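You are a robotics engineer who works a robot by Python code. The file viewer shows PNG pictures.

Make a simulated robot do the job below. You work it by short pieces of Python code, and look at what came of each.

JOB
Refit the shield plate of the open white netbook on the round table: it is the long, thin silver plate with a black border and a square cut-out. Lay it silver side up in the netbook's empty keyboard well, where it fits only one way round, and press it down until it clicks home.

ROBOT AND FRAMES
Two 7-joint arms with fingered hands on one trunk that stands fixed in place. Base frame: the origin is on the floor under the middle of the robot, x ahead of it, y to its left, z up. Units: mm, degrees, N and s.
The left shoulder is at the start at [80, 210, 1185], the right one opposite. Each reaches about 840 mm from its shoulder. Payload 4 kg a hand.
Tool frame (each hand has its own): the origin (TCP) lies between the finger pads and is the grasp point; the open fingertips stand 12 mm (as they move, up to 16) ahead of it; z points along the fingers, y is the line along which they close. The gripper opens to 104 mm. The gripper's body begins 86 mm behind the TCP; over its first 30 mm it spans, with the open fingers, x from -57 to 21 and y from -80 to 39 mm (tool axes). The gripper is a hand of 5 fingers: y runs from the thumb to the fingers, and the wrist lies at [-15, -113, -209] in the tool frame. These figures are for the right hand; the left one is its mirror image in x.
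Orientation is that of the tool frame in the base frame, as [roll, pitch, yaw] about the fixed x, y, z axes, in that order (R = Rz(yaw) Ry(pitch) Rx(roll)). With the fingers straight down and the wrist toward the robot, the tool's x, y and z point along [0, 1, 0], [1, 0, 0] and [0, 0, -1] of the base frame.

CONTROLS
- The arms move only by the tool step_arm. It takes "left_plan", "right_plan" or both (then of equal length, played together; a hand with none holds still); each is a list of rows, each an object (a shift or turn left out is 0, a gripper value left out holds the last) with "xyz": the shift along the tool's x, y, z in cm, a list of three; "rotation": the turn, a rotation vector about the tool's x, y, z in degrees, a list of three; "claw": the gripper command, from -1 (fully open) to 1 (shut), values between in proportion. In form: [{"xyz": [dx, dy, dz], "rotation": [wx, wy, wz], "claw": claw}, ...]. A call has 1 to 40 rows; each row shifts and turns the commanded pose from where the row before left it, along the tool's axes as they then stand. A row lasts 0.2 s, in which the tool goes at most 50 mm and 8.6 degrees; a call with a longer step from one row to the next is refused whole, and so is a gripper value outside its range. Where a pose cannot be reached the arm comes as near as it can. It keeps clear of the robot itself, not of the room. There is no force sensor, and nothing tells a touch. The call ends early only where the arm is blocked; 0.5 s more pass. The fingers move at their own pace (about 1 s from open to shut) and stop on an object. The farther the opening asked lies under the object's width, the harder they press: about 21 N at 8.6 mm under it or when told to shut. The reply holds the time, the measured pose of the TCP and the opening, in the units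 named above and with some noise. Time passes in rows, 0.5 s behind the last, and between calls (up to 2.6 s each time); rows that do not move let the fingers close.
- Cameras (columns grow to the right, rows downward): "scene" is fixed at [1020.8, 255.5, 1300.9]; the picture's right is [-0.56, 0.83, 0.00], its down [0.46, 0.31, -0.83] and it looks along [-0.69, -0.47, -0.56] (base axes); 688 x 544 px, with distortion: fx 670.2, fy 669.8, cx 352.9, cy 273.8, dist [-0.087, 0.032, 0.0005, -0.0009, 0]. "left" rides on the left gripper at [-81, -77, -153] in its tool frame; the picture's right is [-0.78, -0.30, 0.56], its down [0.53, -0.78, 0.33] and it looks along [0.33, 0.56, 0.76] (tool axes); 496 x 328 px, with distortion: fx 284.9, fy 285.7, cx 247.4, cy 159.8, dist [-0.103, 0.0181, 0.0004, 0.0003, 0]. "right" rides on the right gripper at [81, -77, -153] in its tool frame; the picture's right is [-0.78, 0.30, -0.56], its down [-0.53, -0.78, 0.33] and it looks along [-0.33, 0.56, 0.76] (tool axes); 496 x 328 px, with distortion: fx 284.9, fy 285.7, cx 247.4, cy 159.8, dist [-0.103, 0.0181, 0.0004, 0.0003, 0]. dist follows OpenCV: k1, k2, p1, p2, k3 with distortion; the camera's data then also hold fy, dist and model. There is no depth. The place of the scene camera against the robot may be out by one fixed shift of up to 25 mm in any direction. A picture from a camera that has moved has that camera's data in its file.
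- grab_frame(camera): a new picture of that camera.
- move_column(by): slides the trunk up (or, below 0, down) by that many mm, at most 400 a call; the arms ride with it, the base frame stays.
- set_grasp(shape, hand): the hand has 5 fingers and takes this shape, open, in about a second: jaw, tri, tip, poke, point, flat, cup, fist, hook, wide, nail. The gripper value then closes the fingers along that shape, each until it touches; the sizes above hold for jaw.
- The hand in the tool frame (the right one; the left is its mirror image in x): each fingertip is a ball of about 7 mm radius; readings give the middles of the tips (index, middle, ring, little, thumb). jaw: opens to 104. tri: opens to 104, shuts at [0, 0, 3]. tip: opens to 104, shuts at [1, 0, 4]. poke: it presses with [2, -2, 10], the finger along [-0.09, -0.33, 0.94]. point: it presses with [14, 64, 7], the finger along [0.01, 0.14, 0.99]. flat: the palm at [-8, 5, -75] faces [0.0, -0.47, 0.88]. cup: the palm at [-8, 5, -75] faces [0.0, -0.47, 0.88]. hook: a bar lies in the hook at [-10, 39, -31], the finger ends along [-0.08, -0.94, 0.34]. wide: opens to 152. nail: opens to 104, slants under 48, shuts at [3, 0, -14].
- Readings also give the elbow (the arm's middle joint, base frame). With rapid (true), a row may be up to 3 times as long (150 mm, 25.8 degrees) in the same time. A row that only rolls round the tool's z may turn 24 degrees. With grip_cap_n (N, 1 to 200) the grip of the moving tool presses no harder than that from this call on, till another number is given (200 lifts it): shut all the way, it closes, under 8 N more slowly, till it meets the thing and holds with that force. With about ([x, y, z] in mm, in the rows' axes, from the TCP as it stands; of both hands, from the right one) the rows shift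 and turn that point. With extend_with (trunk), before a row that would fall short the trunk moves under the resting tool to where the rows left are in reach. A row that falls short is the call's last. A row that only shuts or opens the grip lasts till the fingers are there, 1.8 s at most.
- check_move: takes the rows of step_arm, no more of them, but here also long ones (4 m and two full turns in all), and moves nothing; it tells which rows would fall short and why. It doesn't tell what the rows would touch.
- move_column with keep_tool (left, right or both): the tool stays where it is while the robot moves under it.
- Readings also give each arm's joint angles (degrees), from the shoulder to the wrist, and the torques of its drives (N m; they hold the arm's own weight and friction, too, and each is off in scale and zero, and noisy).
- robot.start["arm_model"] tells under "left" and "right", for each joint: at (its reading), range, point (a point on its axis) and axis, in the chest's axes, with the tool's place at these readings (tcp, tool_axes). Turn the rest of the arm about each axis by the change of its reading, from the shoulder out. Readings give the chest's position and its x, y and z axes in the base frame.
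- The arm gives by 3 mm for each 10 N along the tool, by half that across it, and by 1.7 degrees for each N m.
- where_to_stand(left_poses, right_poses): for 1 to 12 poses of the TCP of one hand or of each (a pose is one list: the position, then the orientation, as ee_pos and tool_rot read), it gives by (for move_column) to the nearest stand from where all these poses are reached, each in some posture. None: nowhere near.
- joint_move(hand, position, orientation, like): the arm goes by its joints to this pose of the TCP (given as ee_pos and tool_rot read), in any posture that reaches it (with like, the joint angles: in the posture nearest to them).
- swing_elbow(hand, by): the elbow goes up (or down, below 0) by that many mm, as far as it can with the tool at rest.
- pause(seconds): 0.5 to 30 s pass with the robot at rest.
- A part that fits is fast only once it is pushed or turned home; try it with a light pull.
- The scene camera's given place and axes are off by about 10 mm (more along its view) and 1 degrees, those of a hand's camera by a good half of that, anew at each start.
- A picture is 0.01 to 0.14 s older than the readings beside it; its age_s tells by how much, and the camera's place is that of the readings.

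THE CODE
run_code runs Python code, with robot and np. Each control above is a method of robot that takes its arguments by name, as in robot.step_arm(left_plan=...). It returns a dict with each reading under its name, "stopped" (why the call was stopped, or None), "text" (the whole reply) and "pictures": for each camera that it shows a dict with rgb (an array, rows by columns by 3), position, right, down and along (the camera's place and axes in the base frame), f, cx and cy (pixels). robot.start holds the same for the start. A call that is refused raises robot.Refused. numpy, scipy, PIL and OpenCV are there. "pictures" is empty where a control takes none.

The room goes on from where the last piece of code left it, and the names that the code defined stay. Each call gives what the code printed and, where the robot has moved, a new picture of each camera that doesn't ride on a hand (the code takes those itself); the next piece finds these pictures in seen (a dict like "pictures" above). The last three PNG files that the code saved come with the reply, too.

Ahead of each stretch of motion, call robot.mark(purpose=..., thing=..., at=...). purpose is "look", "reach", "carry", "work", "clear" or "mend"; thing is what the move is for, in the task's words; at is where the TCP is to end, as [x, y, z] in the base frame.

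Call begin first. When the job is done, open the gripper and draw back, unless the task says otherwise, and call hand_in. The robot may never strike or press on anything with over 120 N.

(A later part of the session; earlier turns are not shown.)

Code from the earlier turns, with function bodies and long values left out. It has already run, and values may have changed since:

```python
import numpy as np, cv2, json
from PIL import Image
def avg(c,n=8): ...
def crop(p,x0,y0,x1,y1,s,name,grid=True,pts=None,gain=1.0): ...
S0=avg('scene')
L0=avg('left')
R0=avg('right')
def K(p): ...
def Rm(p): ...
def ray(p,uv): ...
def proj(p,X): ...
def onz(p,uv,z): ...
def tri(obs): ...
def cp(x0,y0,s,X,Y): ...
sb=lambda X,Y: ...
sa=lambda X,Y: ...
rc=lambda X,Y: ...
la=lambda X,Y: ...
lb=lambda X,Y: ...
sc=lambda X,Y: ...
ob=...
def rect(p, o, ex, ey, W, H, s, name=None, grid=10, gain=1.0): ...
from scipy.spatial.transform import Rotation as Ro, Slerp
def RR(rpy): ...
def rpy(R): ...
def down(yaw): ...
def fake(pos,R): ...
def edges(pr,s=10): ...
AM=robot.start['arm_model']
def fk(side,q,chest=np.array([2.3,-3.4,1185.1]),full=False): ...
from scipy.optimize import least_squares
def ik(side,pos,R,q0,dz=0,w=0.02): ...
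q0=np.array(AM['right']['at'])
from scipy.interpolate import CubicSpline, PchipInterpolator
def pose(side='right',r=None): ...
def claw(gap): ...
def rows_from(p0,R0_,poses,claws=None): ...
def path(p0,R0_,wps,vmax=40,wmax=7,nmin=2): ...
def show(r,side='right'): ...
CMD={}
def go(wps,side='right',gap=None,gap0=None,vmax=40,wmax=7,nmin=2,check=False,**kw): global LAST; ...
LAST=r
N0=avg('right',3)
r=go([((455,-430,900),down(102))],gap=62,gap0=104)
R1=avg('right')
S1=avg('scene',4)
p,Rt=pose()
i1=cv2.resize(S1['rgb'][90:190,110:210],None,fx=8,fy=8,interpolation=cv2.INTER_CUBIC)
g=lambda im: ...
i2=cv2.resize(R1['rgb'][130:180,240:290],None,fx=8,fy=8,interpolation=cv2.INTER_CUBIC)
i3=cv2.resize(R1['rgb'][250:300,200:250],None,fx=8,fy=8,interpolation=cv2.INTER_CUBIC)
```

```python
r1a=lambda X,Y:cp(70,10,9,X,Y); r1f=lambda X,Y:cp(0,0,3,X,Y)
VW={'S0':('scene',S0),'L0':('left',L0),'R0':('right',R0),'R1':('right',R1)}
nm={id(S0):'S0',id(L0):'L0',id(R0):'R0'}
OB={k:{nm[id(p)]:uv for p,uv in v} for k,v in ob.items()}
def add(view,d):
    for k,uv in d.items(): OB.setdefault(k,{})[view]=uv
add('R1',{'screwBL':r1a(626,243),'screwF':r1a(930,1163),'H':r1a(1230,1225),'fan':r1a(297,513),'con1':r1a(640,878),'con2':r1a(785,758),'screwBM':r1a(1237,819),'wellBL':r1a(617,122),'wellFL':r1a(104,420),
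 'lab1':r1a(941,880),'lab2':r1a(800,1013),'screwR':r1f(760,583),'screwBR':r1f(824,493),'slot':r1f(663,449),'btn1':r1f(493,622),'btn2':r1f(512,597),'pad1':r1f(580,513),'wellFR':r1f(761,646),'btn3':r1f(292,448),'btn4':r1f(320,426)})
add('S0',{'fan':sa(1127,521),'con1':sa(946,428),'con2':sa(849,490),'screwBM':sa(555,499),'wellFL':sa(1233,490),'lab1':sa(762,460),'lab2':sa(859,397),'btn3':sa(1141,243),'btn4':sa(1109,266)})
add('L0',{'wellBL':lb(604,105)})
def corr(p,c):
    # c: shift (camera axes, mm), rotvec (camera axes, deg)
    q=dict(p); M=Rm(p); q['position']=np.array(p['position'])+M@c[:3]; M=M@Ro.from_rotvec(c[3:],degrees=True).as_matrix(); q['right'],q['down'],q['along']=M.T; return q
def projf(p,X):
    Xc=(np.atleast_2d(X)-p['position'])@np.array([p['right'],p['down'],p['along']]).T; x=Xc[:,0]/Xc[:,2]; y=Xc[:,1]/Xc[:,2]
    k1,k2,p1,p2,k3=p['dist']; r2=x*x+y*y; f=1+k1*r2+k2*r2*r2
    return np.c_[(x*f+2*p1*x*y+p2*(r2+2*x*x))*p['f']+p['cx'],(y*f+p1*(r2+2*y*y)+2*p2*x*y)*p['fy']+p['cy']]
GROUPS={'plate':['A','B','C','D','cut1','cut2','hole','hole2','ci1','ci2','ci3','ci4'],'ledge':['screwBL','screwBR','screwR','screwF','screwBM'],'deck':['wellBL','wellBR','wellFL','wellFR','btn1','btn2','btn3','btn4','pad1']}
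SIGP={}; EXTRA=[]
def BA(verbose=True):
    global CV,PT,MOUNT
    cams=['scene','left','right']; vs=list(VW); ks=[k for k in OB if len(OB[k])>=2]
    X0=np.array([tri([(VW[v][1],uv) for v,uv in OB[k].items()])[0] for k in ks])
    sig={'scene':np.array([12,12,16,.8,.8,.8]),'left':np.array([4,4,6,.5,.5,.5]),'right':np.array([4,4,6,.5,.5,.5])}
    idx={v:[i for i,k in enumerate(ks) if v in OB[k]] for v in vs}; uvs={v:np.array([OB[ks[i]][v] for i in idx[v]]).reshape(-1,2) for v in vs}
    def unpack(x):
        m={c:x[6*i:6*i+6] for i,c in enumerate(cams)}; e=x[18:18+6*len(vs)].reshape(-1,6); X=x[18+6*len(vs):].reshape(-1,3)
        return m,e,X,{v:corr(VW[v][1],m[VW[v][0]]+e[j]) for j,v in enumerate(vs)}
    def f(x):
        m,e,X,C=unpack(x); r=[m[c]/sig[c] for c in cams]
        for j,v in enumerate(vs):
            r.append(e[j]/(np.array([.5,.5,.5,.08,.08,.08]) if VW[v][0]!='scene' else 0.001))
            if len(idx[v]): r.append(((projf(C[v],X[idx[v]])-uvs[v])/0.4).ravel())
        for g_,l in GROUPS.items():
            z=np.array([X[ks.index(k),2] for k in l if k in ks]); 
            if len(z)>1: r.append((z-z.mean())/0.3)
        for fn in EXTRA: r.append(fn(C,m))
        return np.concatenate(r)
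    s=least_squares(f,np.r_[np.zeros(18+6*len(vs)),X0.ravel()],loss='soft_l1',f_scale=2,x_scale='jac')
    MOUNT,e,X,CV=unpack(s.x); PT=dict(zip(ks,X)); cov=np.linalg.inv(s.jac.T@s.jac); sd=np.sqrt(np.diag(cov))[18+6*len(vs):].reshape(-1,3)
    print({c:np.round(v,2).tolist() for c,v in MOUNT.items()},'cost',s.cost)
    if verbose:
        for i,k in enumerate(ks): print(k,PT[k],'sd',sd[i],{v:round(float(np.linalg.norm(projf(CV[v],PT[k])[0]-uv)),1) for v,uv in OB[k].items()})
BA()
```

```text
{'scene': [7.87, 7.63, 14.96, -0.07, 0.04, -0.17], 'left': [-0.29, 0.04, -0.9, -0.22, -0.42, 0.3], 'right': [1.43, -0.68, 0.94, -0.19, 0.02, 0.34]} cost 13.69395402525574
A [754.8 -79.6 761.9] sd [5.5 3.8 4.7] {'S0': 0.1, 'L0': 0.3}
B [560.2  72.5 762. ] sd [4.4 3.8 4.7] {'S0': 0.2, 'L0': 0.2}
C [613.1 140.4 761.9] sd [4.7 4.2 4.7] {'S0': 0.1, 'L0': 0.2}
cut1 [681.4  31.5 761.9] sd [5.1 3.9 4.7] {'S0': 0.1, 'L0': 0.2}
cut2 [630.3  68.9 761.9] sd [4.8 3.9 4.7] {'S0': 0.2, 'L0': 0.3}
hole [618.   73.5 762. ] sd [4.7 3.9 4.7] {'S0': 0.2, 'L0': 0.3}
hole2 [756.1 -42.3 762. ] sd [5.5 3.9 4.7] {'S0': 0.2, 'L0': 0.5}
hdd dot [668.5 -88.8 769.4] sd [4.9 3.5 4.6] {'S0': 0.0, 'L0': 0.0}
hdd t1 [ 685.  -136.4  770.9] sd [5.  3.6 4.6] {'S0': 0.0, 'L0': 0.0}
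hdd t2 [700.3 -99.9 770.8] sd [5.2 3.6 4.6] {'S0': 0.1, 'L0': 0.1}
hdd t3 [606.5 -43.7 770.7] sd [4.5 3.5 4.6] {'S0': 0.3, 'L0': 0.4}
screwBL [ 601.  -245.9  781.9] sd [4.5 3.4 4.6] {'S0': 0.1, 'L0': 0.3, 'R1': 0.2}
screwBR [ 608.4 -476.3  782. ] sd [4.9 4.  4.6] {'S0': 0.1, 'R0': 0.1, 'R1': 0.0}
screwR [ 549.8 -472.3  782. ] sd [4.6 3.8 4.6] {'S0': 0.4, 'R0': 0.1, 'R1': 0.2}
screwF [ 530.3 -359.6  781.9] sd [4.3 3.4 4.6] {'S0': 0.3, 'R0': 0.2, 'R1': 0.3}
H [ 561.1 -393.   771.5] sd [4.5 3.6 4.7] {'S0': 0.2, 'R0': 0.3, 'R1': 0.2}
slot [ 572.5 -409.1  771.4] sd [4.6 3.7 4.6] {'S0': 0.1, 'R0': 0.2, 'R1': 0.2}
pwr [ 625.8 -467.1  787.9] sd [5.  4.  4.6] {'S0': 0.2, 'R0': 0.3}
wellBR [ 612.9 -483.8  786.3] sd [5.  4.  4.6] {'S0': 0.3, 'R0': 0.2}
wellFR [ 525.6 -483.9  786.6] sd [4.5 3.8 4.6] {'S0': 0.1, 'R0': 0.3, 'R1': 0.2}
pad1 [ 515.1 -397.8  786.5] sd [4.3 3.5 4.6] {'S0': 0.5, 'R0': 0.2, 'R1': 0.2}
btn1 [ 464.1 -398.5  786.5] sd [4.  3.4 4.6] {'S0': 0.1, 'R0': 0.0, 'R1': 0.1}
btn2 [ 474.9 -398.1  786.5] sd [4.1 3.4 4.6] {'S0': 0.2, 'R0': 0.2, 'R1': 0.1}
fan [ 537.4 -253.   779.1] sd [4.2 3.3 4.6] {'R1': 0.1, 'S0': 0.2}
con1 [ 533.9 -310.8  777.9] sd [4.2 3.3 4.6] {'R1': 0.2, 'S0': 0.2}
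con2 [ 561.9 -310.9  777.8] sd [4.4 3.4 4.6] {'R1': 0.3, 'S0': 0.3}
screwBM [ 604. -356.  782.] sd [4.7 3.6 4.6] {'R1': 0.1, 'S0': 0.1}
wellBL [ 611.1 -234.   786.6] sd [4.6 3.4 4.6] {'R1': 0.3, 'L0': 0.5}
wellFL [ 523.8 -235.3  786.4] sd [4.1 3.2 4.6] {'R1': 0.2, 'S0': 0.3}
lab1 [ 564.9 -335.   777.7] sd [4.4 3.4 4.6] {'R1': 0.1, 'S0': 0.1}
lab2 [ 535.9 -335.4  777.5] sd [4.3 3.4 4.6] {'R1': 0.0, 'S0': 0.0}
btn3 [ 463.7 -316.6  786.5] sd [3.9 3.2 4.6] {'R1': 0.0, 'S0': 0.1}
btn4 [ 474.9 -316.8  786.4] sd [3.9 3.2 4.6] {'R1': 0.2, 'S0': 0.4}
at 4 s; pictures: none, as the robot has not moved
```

```python
print('antenna',tri([(CV['S0'],sb(620,540)),(CV['L0'],(224.5,51.5))]))
p,Rt=pose()
def intool(P_,uv,x,p,Rt):
    o,d=ray(P_,uv); o=Rt.T@(o-p); d=Rt.T@d; return o+d*(x-o[0])/d[0]
print('tips px',projf(CV['R1'],p+np.array(LAST['right_fingertips'])[[0,4]]@Rt.T))
print('thumb IP',intool(CV['R1'],(224.5,294),9,p,Rt),'index DIP',intool(CV['R1'],(265.5,137.5),8,p,Rt),'PIP',intool(CV['R1'],(288,110),9,p,Rt))
print('scene index DIP',intool(CV['S0'],(110+343/8-.5,90+582/8-.5),8,p,Rt),'PIP',intool(CV['S0'],(110+320/8-.5,90+452/8-.5),9,p,Rt),'thumb IP',intool(CV['S0'],(110+675/8-.5,90+322/8-.5),9,p,Rt))
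print('scene tips px',(projf(CV['S0'],p+np.array(LAST['right_fingertips'])[[0,4]]@Rt.T)-[110,90]+.5)*8)
go([((683,54,950),down(142))],check=True)
crop(L0,140,0,300,110,7,'a.png',gain=2.0)
```

```text
antenna (array([775.7,  69.5, 859.5]), [np.float64(0.18314800234263462), np.float64(0.18314800234276765)])
tips px [[263.7 166.9]
 [230.5 271.9]]
thumb IP [  9.  -53.8 -22.1] index DIP [ 8.  59.1 -5.6] PIP [  9.   73.3 -27.5]
scene index DIP [  8.   38.5 -18.6] PIP [  9.   39.9 -42.3] thumb IP [  9.  -59.5 -27.3]
scene tips px [[322.6 659.7]
 [581.6 481.3]]
15 every row is in reach
right fingertips at the last pose, as now bent (base frame): [[705.0, 85.0, 953.0], [686.0, 47.0, 997.0], [697.0, 35.0, 1005.0], [705.0, 27.0, 1012.0], [658.0, 25.0, 954.0]]
at 4 s; pictures: scene, a.png
```

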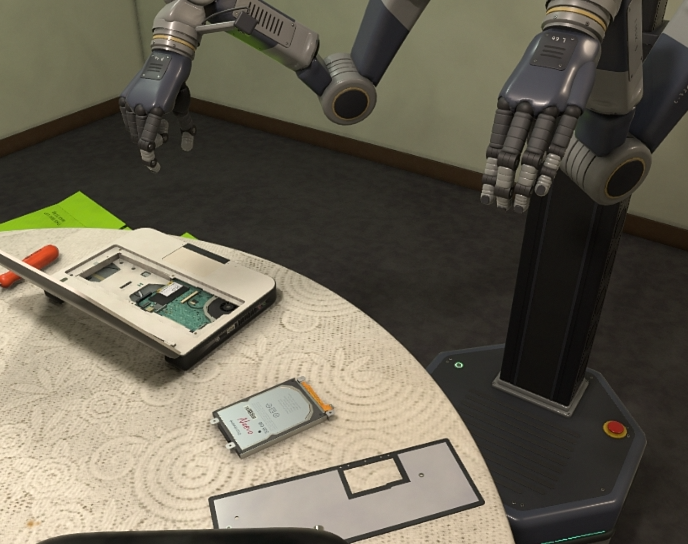

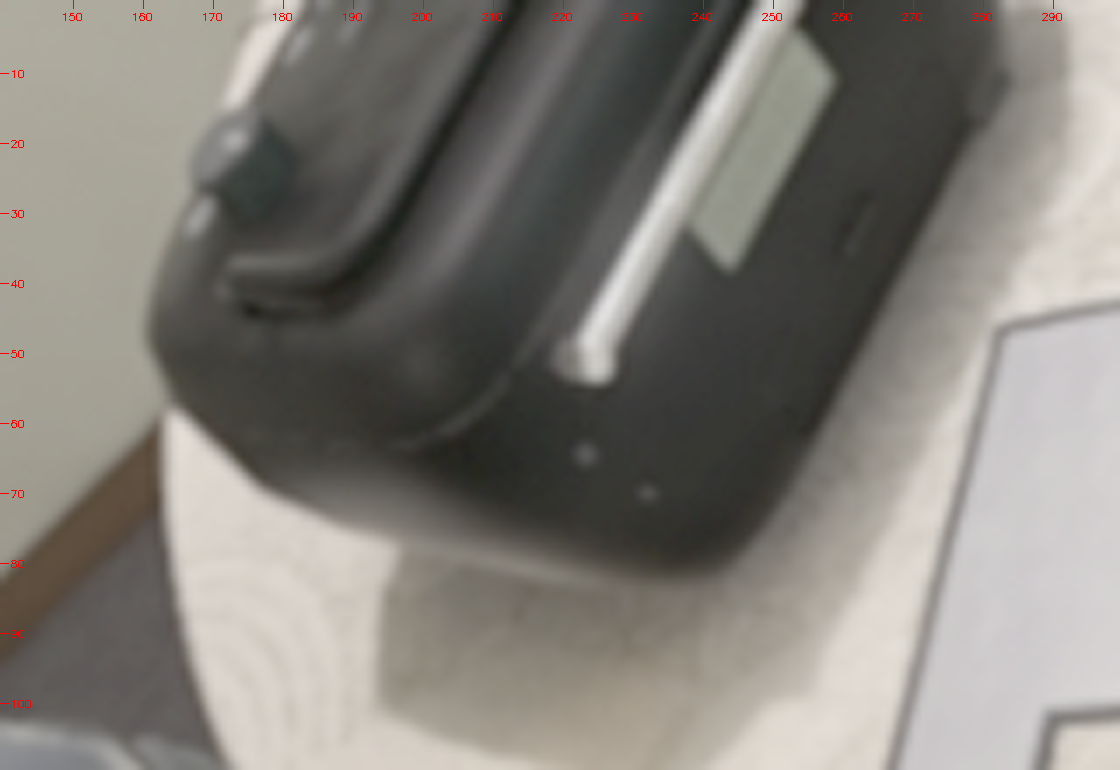

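```python
robot.mark(purpose='reach',thing='shield plate',at=[681,52,950])
r=go([((681,52,950),down(142))],gap=58,gap0=62)
R2=avg('right'); S2=avg('scene',4); L2=avg('left',4); st2=LAST
crop(R2,0,0,496,328,3,'a.png',gain=1.2)
crop(L2,0,0,496,328,2,'b.png',gain=1.2)
```

```text
None t 7.7 
 ee_pos: [680.0, 53.3, 949.0] 
 tool_rot: [-179.8, 0.3, 141.7] 
 finger_gap: 58.9 
 fingertips: [[0.0, 36.6, -5.8], [-9.2, -3.7, -47.1], [-25.6, -7.0, -55.7], [-35.6, -8.1, -62.4], [-0.2, -36.4, -6.8]] 
 joint angles: [-7.5, 73.9, -35.9, 33.1, 50.8, -67.5, -27.1] 
 joint torques: [-0.96, 17.82, 1.51, 5.46, 0.47, 0.72, 0.02] 
 elbow: [364.1, -184.9, 1086.5] 
 chest [4.0, -0.9, 1184.7]
at 8 s; pictures: scene, a.png, b.png
```

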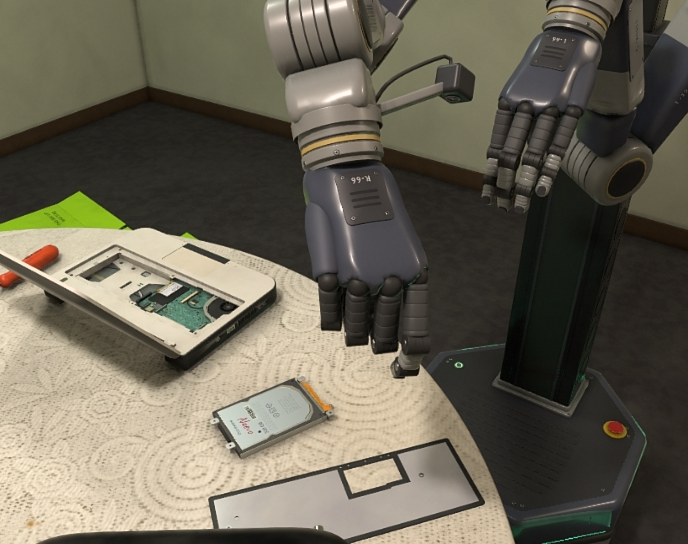

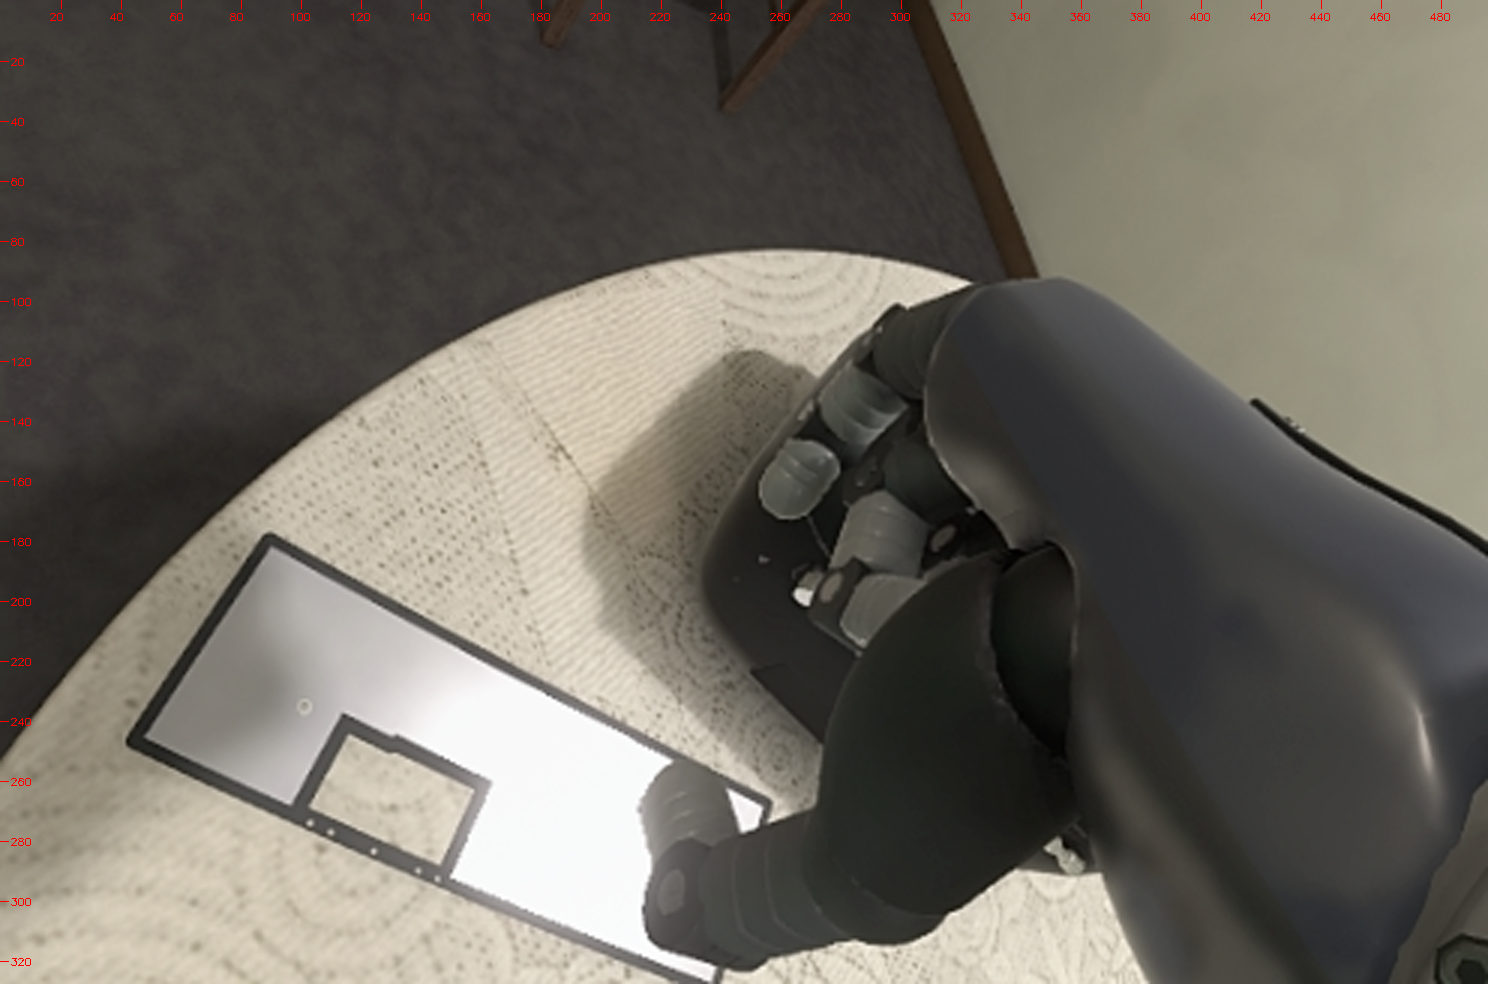

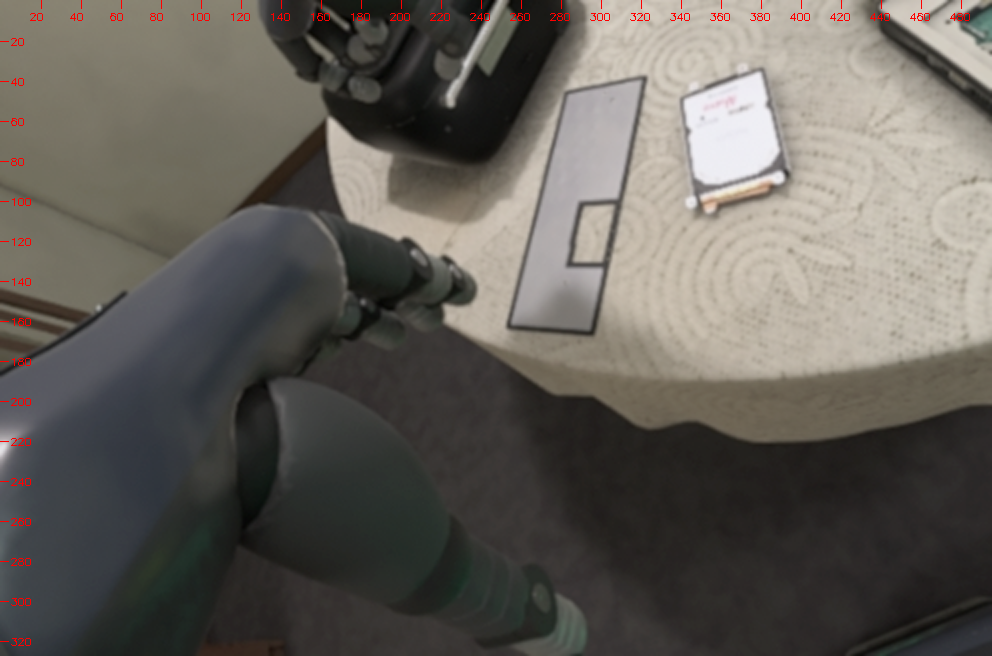

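```python
# model-based edge measurement of the plate's outline
from scipy.ndimage import map_coordinates
def gray(p): return p['rgb'].astype(float).mean(2)
def edgepts(p,P0,P1,nrm,half=3.0,n=20,sign=1,G=None):
    # finds strongest gradient along 3D normal nrm (sign=+1: brighter toward +nrm); returns pixel points
    G=gray(p) if G is None else G; out=[]
    ts=np.linspace(-half,half,61); tang=(P1-P0)/np.linalg.norm(P1-P0)
    for a in np.linspace(0,1,n):
        pr=0
        for b in (-1,0,1):
            uv=projf(p,P0+(P1-P0)*a+b*tang+ts[:,None]*nrm); pr=pr+map_coordinates(G,[uv[:,1],uv[:,0]],order=3,mode='nearest',prefilter=True)/3
        d=np.gradient(pr)*sign; i=d.argmax()
        if 2<i<58:
            w=np.clip(d-0.5*d[i],0,None); l=i;rr=i
            while l>0 and w[l-1]>0:l-=1
            while rr<60 and w[rr+1]>0: rr+=1
            t=(ts[l:rr+1]*w[l:rr+1]).sum()/w[l:rr+1].sum()
            out.append(projf(p,P0+(P1-P0)*a+t*nrm)[0])
    return np.array(out)
VW['R2']=('right',R2)
add('R2',{'B':r1f(125,742),'C':r1f(268,531),'D':r1f(774,802),'hole':r1f(304.5,706.5),'cut2':r1f(343,712),'cut1':r1f(492,782),'d1':r1f(310,822.5),'d2':r1f(331,832),'d3':r1f(373.5,851),'d4':r1f(418,871),'d5':r1f(437.5,878.5),'ant':r1f(803,596)})
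add('S0',{'d1':sb(967,177),'d2':sb(930,186),'d3':sb(851,206),'d4':sb(767,228),'d5':sb(727,238)})
add('L0',{'D':la(362,184)}); OB.pop('ant')
GROUPS['plate']+=['d1','d2','d3','d4','d5']
BA()
uh=(PT['A']-PT['B']);uh[2]=0;uh/=np.linalg.norm(uh);vh=np.cross([0,0,1],uh);B=PT['B'].copy();print(uh*1000,np.degrees(np.arctan2(vh[1],vh[0])))
i1=rect(CV['S0'],B-20*uh+110*vh,uh,-vh,290,130,5)
i2=rect(CV['R2'],B-20*uh+110*vh,uh,-vh,290,130,5)
Image.fromarray(np.vstack([i1,i2])).save('a.png')
```

```text
{'scene': [8.49, 8.94, 18.09, -0.01, 0.08, 0.04], 'left': [-1.77, -0.07, 1.08, -0.15, -0.28, 0.56], 'right': [1.0, -0.76, 0.27, -0.18, -0.21, 0.35]} cost 20.743649929677936
A [753.4 -79.5 762. ] sd [4.6 3.4 4.5] {'S0': 0.1, 'L0': 0.2}
B [561.3  73.  762.3] sd [3.6 2.7 4.5] {'S0': 0.7, 'L0': 0.0, 'R2': 0.4}
C [613.8 140.1 762.1] sd [3.8 2.9 4.5] {'S0': 0.2, 'L0': 0.2, 'R2': 0.2}
cut1 [680.9  31.5 762. ] sd [4.2 3.  4.5] {'S0': 0.1, 'L0': 0.2, 'R2': 0.1}
cut2 [630.7  69.1 762.1] sd [3.9 2.9 4.5] {'S0': 0.2, 'L0': 0.4, 'R2': 0.3}
hole [618.2  73.7 762.2] sd [3.8 2.8 4.5] {'S0': 0.3, 'L0': 0.3, 'R2': 0.1}
hole2 [754.9 -42.3 762.2] sd [4.6 3.3 4.5] {'S0': 0.2, 'L0': 0.6}
hdd dot [667.6 -88.2 769.7] sd [4.2 3.1 4.4] {'S0': 0.0, 'L0': 0.1}
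hdd t1 [ 683.8 -135.7  771.2] sd [4.3 3.2 4.4] {'S0': 0.0, 'L0': 0.0}
hdd t2 [699.2 -99.4 771.1] sd [4.4 3.2 4.4] {'S0': 0.0, 'L0': 0.0}
hdd t3 [606.2 -43.  771.1] sd [3.8 2.8 4.4] {'S0': 0.2, 'L0': 0.3}
screwBL [ 599.8 -244.5  782.3] sd [4.  3.1 4.3] {'S0': 0.1, 'L0': 0.4, 'R1': 0.2}
screwBR [ 606.4 -474.5  782.5] sd [4.5 3.8 4.3] {'S0': 0.2, 'R0': 0.1, 'R1': 0.1}
screwR [ 548.  -470.5  782.5] sd [4.2 3.6 4.3] {'S0': 0.4, 'R0': 0.1, 'R1': 0.2}
screwF [ 528.9 -358.   782.4] sd [3.9 3.2 4.4] {'S0': 0.3, 'R0': 0.2, 'R1': 0.2}
H [ 559.5 -391.4  772. ] sd [4.1 3.4 4.4] {'S0': 0.2, 'R0': 0.3, 'R1': 0.2}
slot [ 570.7 -407.5  772. ] sd [4.2 3.5 4.4] {'S0': 0.1, 'R0': 0.2, 'R1': 0.1}
pwr [ 623.6 -465.5  788.5] sd [4.6 3.8 4.4] {'S0': 0.2, 'R0': 0.3}
wellBR [ 610.7 -482.1  786.8] sd [4.5 3.8 4.3] {'S0': 0.2, 'R0': 0.1}
wellFR [ 523.9 -482.1  787. ] sd [4.1 3.6 4.3] {'S0': 0.2, 'R0': 0.2, 'R1': 0.1}
pad1 [ 513.7 -396.2  786.9] sd [3.9 3.3 4.3] {'S0': 0.6, 'R0': 0.2, 'R1': 0.3}
btn1 [ 462.7 -396.9  786.9] sd [3.7 3.2 4.3] {'S0': 0.3, 'R0': 0.0, 'R1': 0.2}
btn2 [ 473.5 -396.5  786.9] sd [3.7 3.2 4.3] {'S0': 0.1, 'R0': 0.3, 'R1': 0.2}
fan [ 536.3 -251.5  779.4] sd [3.8 2.9 4.4] {'R1': 0.2, 'S0': 0.3}
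con1 [ 532.6 -309.4  778.2] sd [3.8 3.1 4.4] {'R1': 0.2, 'S0': 0.2}
con2 [ 560.5 -309.5  778.2] sd [4.  3.2 4.4] {'R1': 0.3, 'S0': 0.3}
screwBM [ 602.3 -354.5  782.5] sd [4.3 3.4 4.3] {'R1': 0.1, 'S0': 0.1}
wellBL [ 609.7 -232.5  787. ] sd [4.1 3.1 4.3] {'R1': 0.3, 'L0': 0.5}
wellFL [ 522.8 -233.8  786.8] sd [3.7 2.9 4.3] {'R1': 0.1, 'S0': 0.2}
lab1 [ 563.5 -333.6  778.1] sd [4.  3.2 4.4] {'R1': 0.1, 'S0': 0.1}
lab2 [ 534.5 -333.9  777.8] sd [3.9 3.2 4.4] {'R1': 0.0, 'S0': 0.0}
btn3 [ 462.5 -315.1  786.8] sd [3.5 2.9 4.3] {'R1': 0.1, 'S0': 0.2}
btn4 [ 473.8 -315.3  786.7] sd [3.6 2.9 4.3] {'R1': 0.3, 'S0': 0.5}
D [807.9 -11.6 762.1] sd [5.  3.5 4.5] {'R2': 0.2, 'L0': 0.3}
d1 [614.3  33.9 762. ] sd [3.8 2.8 4.5] {'R2': 0.2, 'S0': 0.3}
d2 [620.5  29.  762. ] sd [3.9 2.8 4.5] {'R2': 0.1, 'S0': 0.2}
d3 [633.5  18.7 762. ] sd [3.9 2.9 4.5] {'R2': 0.2, 'S0': 0.2}
d4 [647.4   7.8 762. ] sd [4.  2.9 4.5] {'R2': 0.2, 'S0': 0.3}
d5 [653.8   3.  762. ] sd [4.  3.  4.5] {'R2': 0.2, 'S0': 0.2}
[ 783.2 -621.7    0. ] 51.557299465888846
at 8 s; pictures: a.png
```

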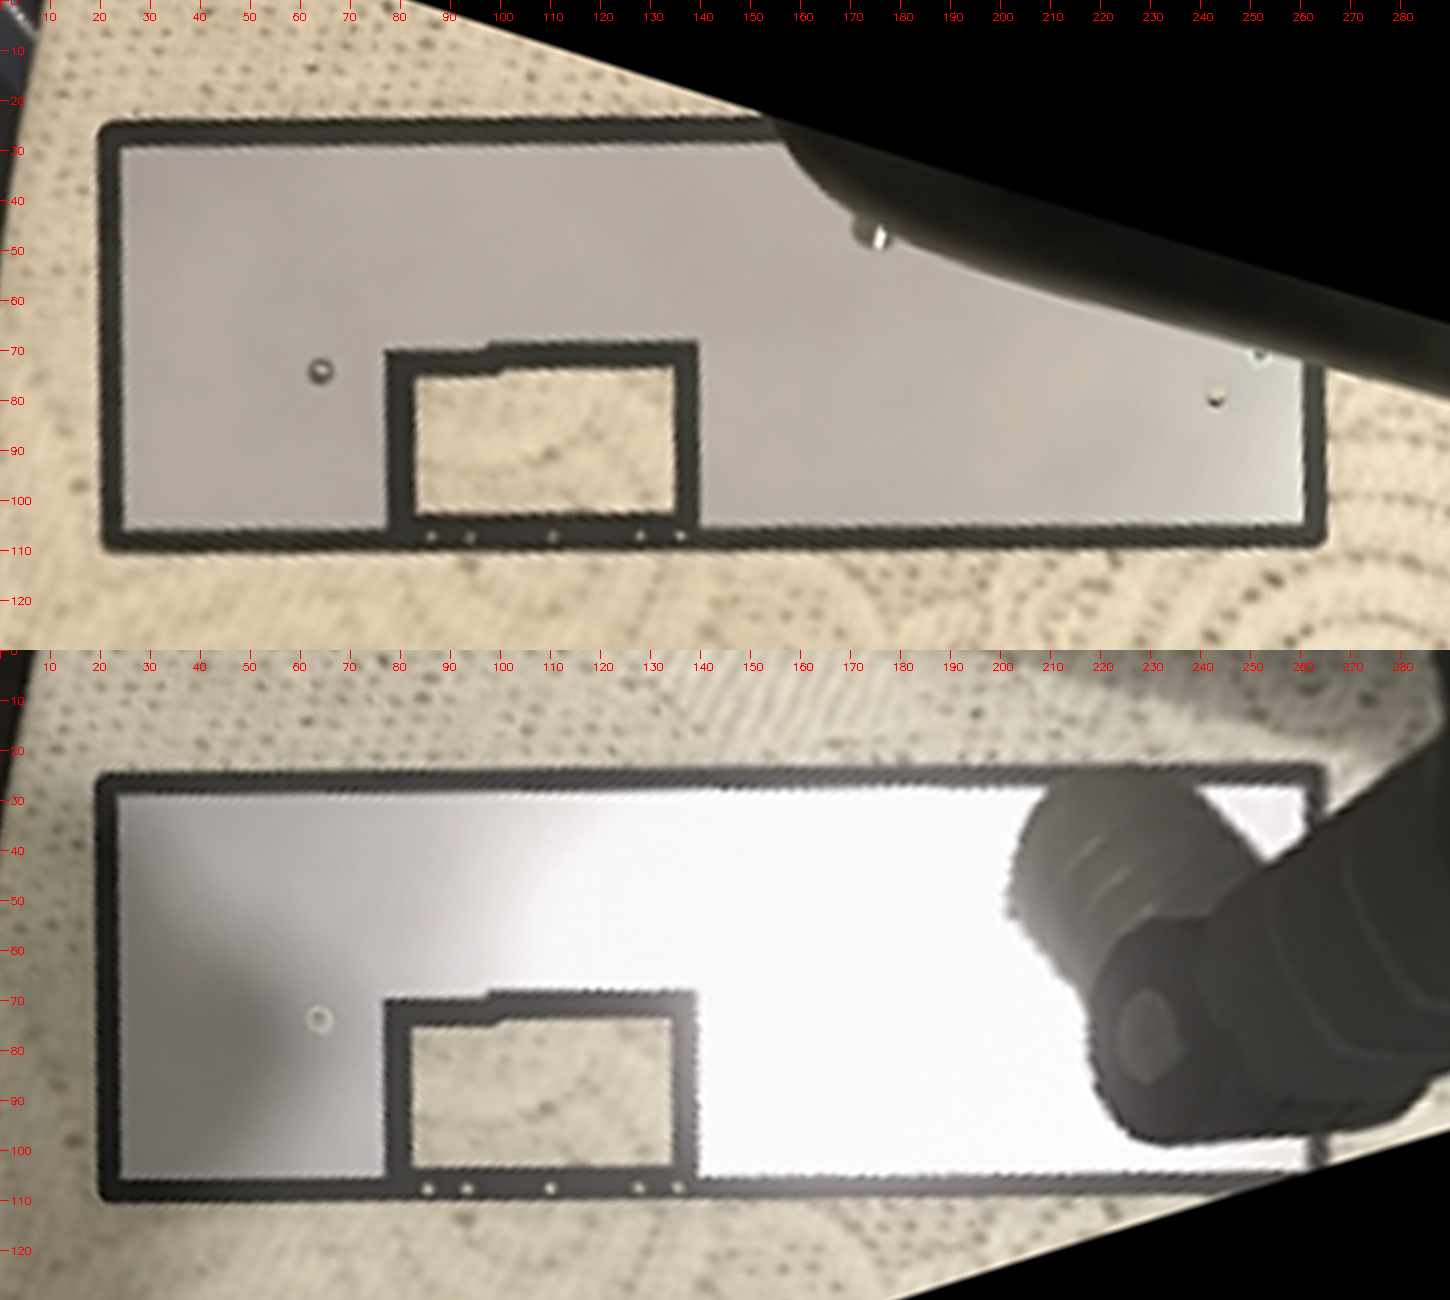

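```python
robot.mark(purpose='reach',thing='shield plate',at=[681,52,820])
r=robot.move_column(by=-130); LAST=r; show(r); print(r['left_ee_pos'])
CMD['right']=(CMD['right'][0]+[0,0,-130],CMD['right'][1])
R3=avg('right'); S3=avg('scene',4); L3=avg('left',6); st3=LAST
crop(R3,0,0,496,328,3,'a.png',gain=1.2)
crop(L3,0,0,496,328,3,'b.png',gain=1.2)
```

```text
None t 9.9 
 ee_pos: [679.6, 53.5, 821.2] 
 tool_rot: [-179.9, 0.3, 141.7] 
 finger_gap: 58.9 
 fingertips: [[0.0, 36.6, -5.8], [-9.2, -3.7, -47.1], [-25.6, -7.0, -55.7], [-35.6, -8.1, -62.4], [-0.2, -36.4, -6.8]] 
 joint angles: [-7.2, 74.1, -37.1, 33.3, 51.8, -67.4, -26.7] 
 joint torques: [-0.71, 16.69, 1.19, 5.25, 0.39, 0.79, 0.03] 
 elbow: [361.6, -187.1, 959.7] 
 chest [2.7, -0.4, 1056.0]
[423.5, 54.7, 863.4]
at 10 s; pictures: scene, a.png, b.png
```

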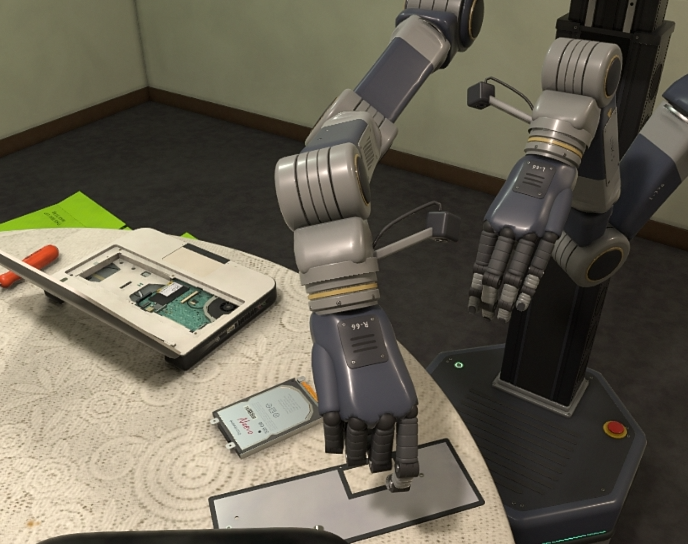

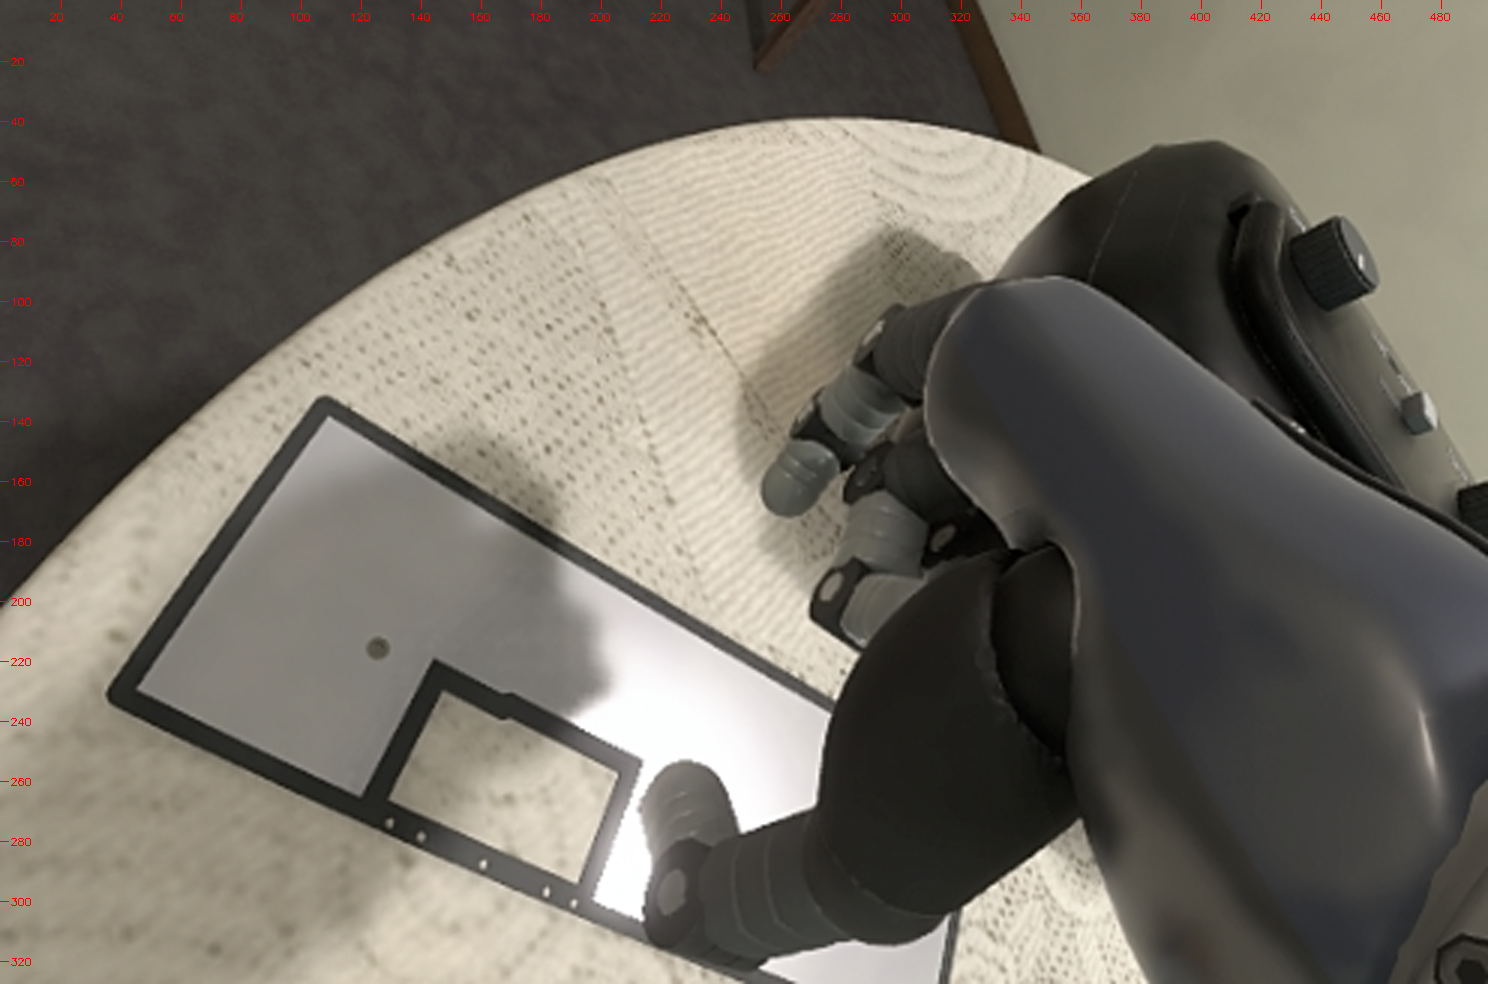

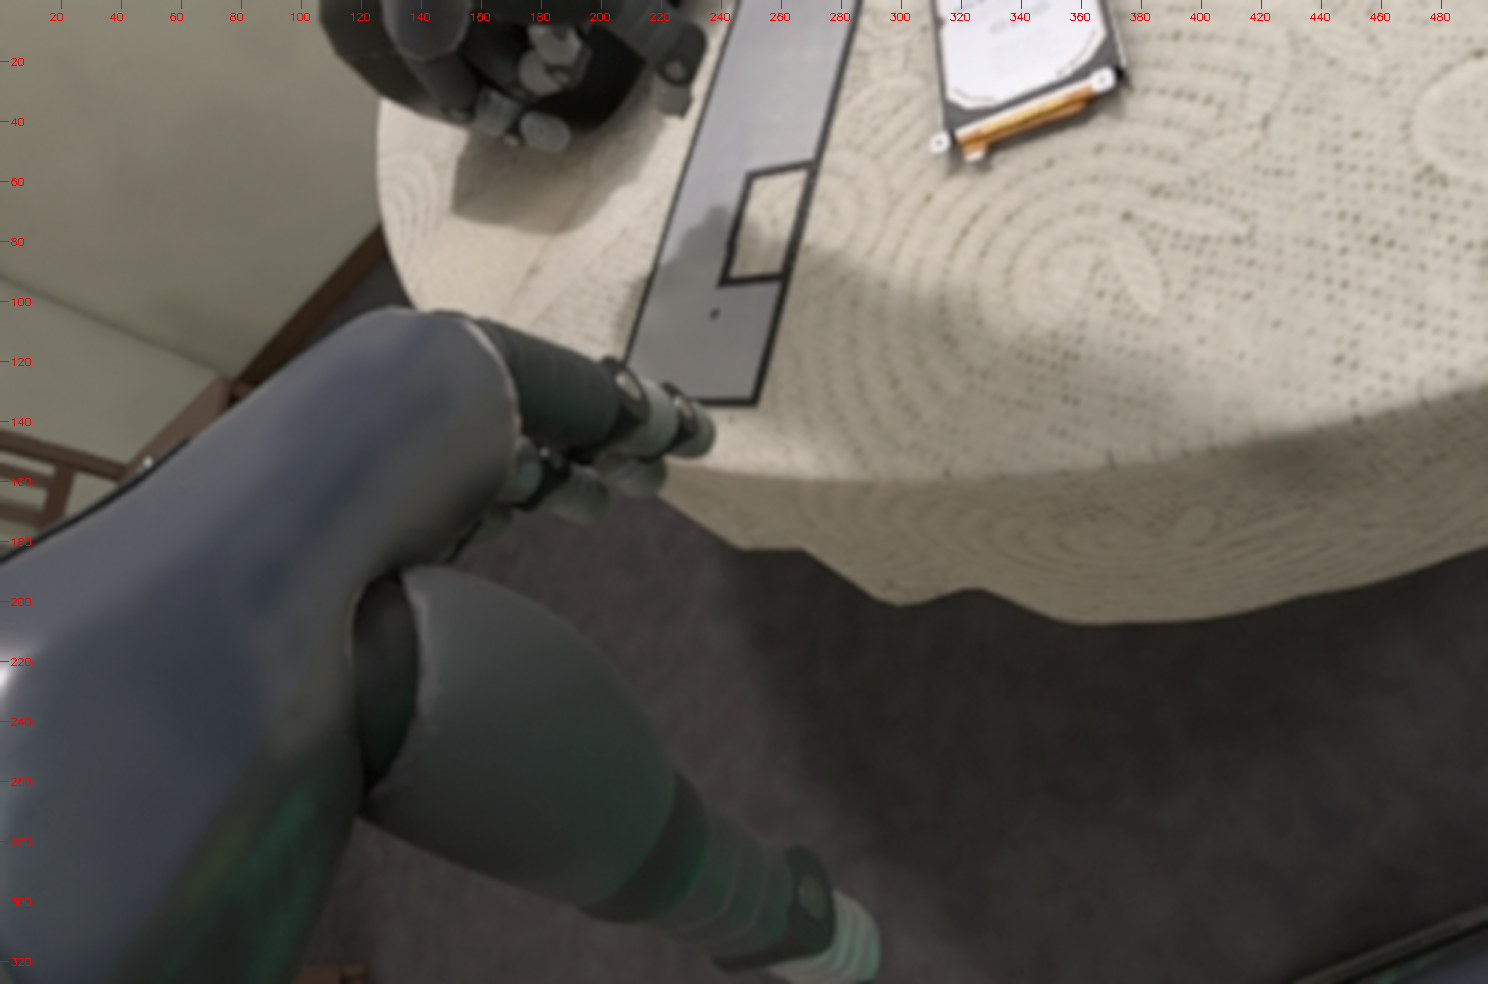

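```python
VW['R3']=('right',R3); VW['L3']=('left',L3)
add('R3',{'B':r1f(103,697),'C':r1f(324,391),'hole':r1f(377.5,648.5),'cut2':r1f(434,658),'cut1':r1f(643,762),'d1':r1f(389,823.5),'d2':r1f(420.5,837),'d3':r1f(483,864),'d4':r1f(546,891),'d5':r1f(573.5,903)})
add('L3',{'hole':r1f(714,314),'cut2':r1f(716,288),'cut1':r1f(746,171),'B':r1f(758,407),'hdd t3':r1f(939,143)})
BA(False)
for k in ['A','B','C','D','cut1','cut2','hole','wellFL','wellBR']: print(k,PT[k],{v:round(float(np.linalg.norm(projf(CV[v],PT[k])[0]-uv)),1) for v,uv in OB[k].items()})
def tipsW(st,side='right'):
    p,Rt=pose(side,st); return p+np.array(st[side+'_fingertips'])@Rt.T
def ball(P_,c,r=7,n=24):
    d=c-P_['position'];d/=np.linalg.norm(d);a=np.cross(d,[0.3,0.2,1]);a/=np.linalg.norm(a);b=np.cross(d,a)
    t=np.linspace(0,2*np.pi,n,endpoint=False); return projf(P_,c+r*(np.cos(t)[:,None]*a+np.sin(t)[:,None]*b))
T=tipsW(st3)
crop(R3,195,125,305,300,7,'a.png',pts=np.vstack([ball(CV['R3'],T[0]),ball(CV['R3'],T[4],7.5)]),gain=1.5)
crop(L3,140,0,260,70,10,'b.png',pts=np.vstack([ball(CV['L3'],T[0]),ball(CV['L3'],T[4],7.5)]),gain=1.5)
crop(S3,360,440,440,510,10,'c.png',pts=np.vstack([ball(CV['S0'],T[0]),ball(CV['S0'],T[4],7.5)]),gain=1.5)
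```

```text
{'scene': [8.54, 8.64, 19.83, -0.0, 0.08, 0.07], 'left': [-1.28, 0.53, 1.01, -0.16, -0.22, 0.58], 'right': [1.51, -1.01, 0.0, -0.32, -0.33, 0.32]} cost 26.782303682677114
A [752.4 -80.1 762.1] {'S0': 0.1, 'L0': 0.2}
B [560.4  72.1 762.2] {'S0': 0.6, 'L0': 0.2, 'R2': 0.5, 'R3': 0.2, 'L3': 0.4}
C [613.2 139.5 762.2] {'S0': 0.3, 'L0': 0.3, 'R2': 0.1, 'R3': 0.4}
D [806.9 -12.4 762.1] {'R2': 0.2, 'L0': 0.3}
cut1 [680.   30.7 762.1] {'S0': 0.2, 'L0': 0.2, 'R2': 0.2, 'R3': 0.1, 'L3': 0.1}
cut2 [630.   68.3 762.2] {'S0': 0.4, 'L0': 0.4, 'R2': 0.2, 'R3': 0.2, 'L3': 0.4}
hole [617.3  73.  762.3] {'S0': 0.3, 'L0': 0.3, 'R2': 0.1, 'R3': 0.2, 'L3': 0.4}
wellFL [ 522.1 -234.   786.9] {'R1': 0.1, 'S0': 0.2}
wellBR [ 609.7 -482.3  786.9] {'S0': 0.2, 'R0': 0.2}
at 10 s; pictures: a.png, b.png, c.png
```

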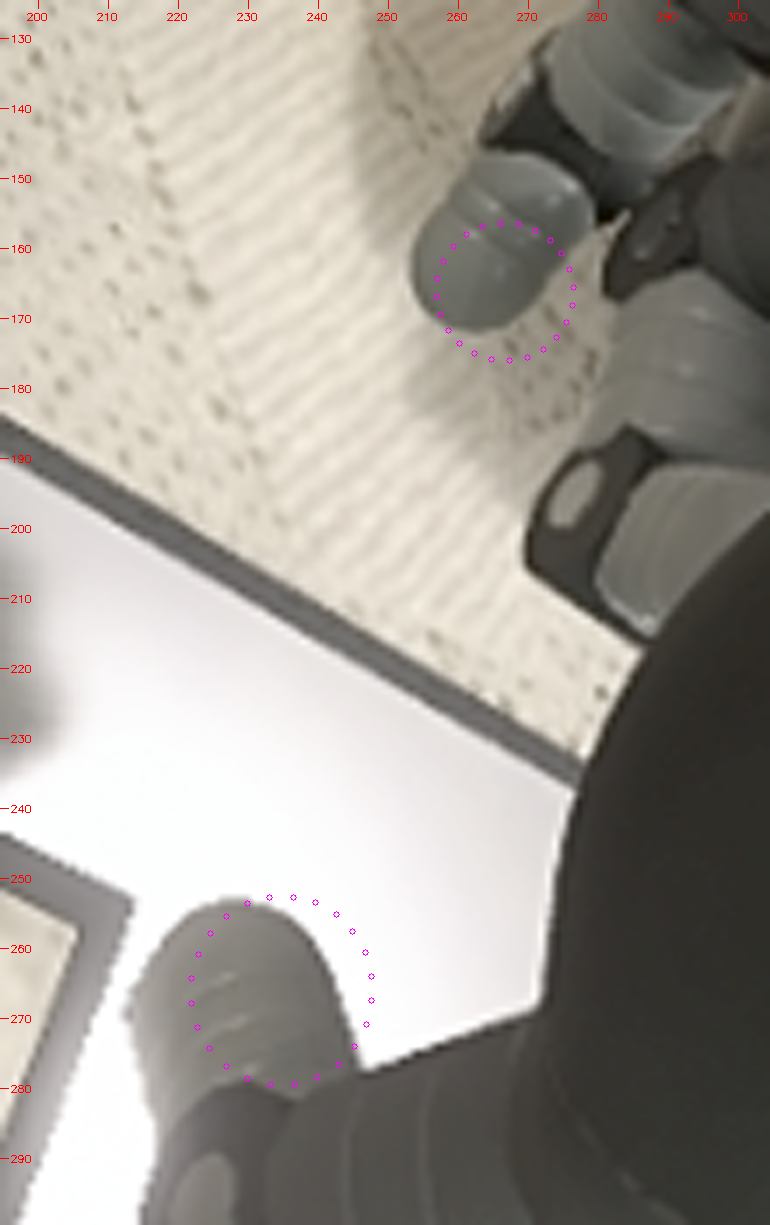

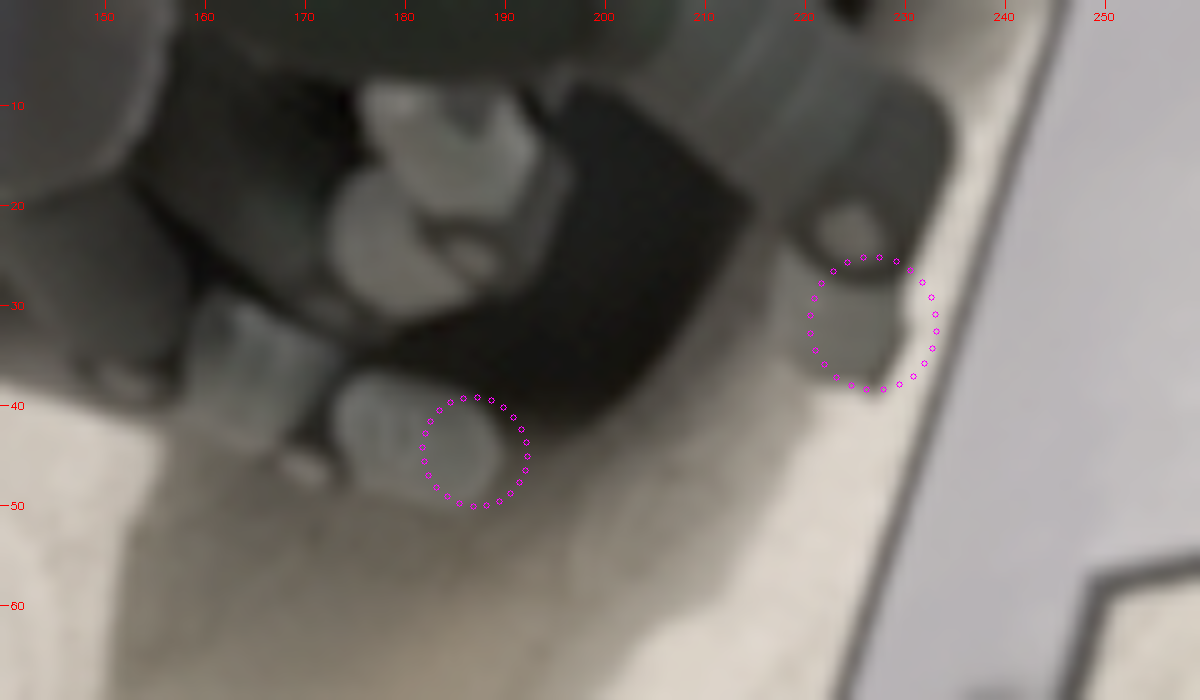

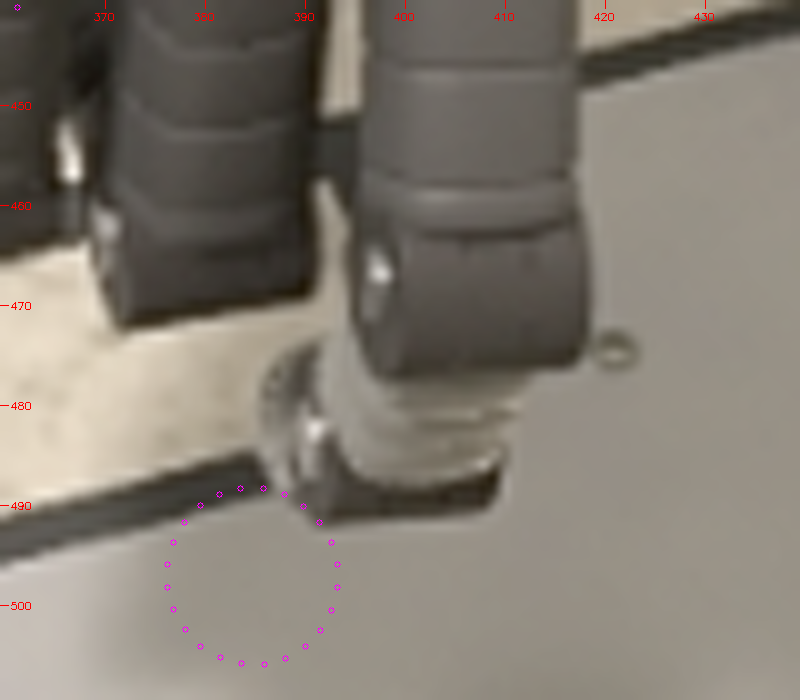

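```python
def tipcrop(img,cam,st,side,ids,box,s,name,gain=1.6):
    T=tipsW(st,side); crop(img,*box,s,name,pts=np.vstack([ball(cam,T[i],7.5 if i==4 else 7) for i in ids]),gain=gain)
tipcrop(S0,CV['S0'],robot.start,'left',[0,1,2,3],(470,165,560,225),12,'a.png')
tipcrop(S3,CV['S0'],st3,'left',[0,1,2,3],(460,275,550,335),12,'b.png')
tipcrop(S2,CV['S0'],st2,'right',[0,4],(370,335,460,395),12,'c.png')
```

```text
at 10 s; pictures: a.png, b.png, c.png
```

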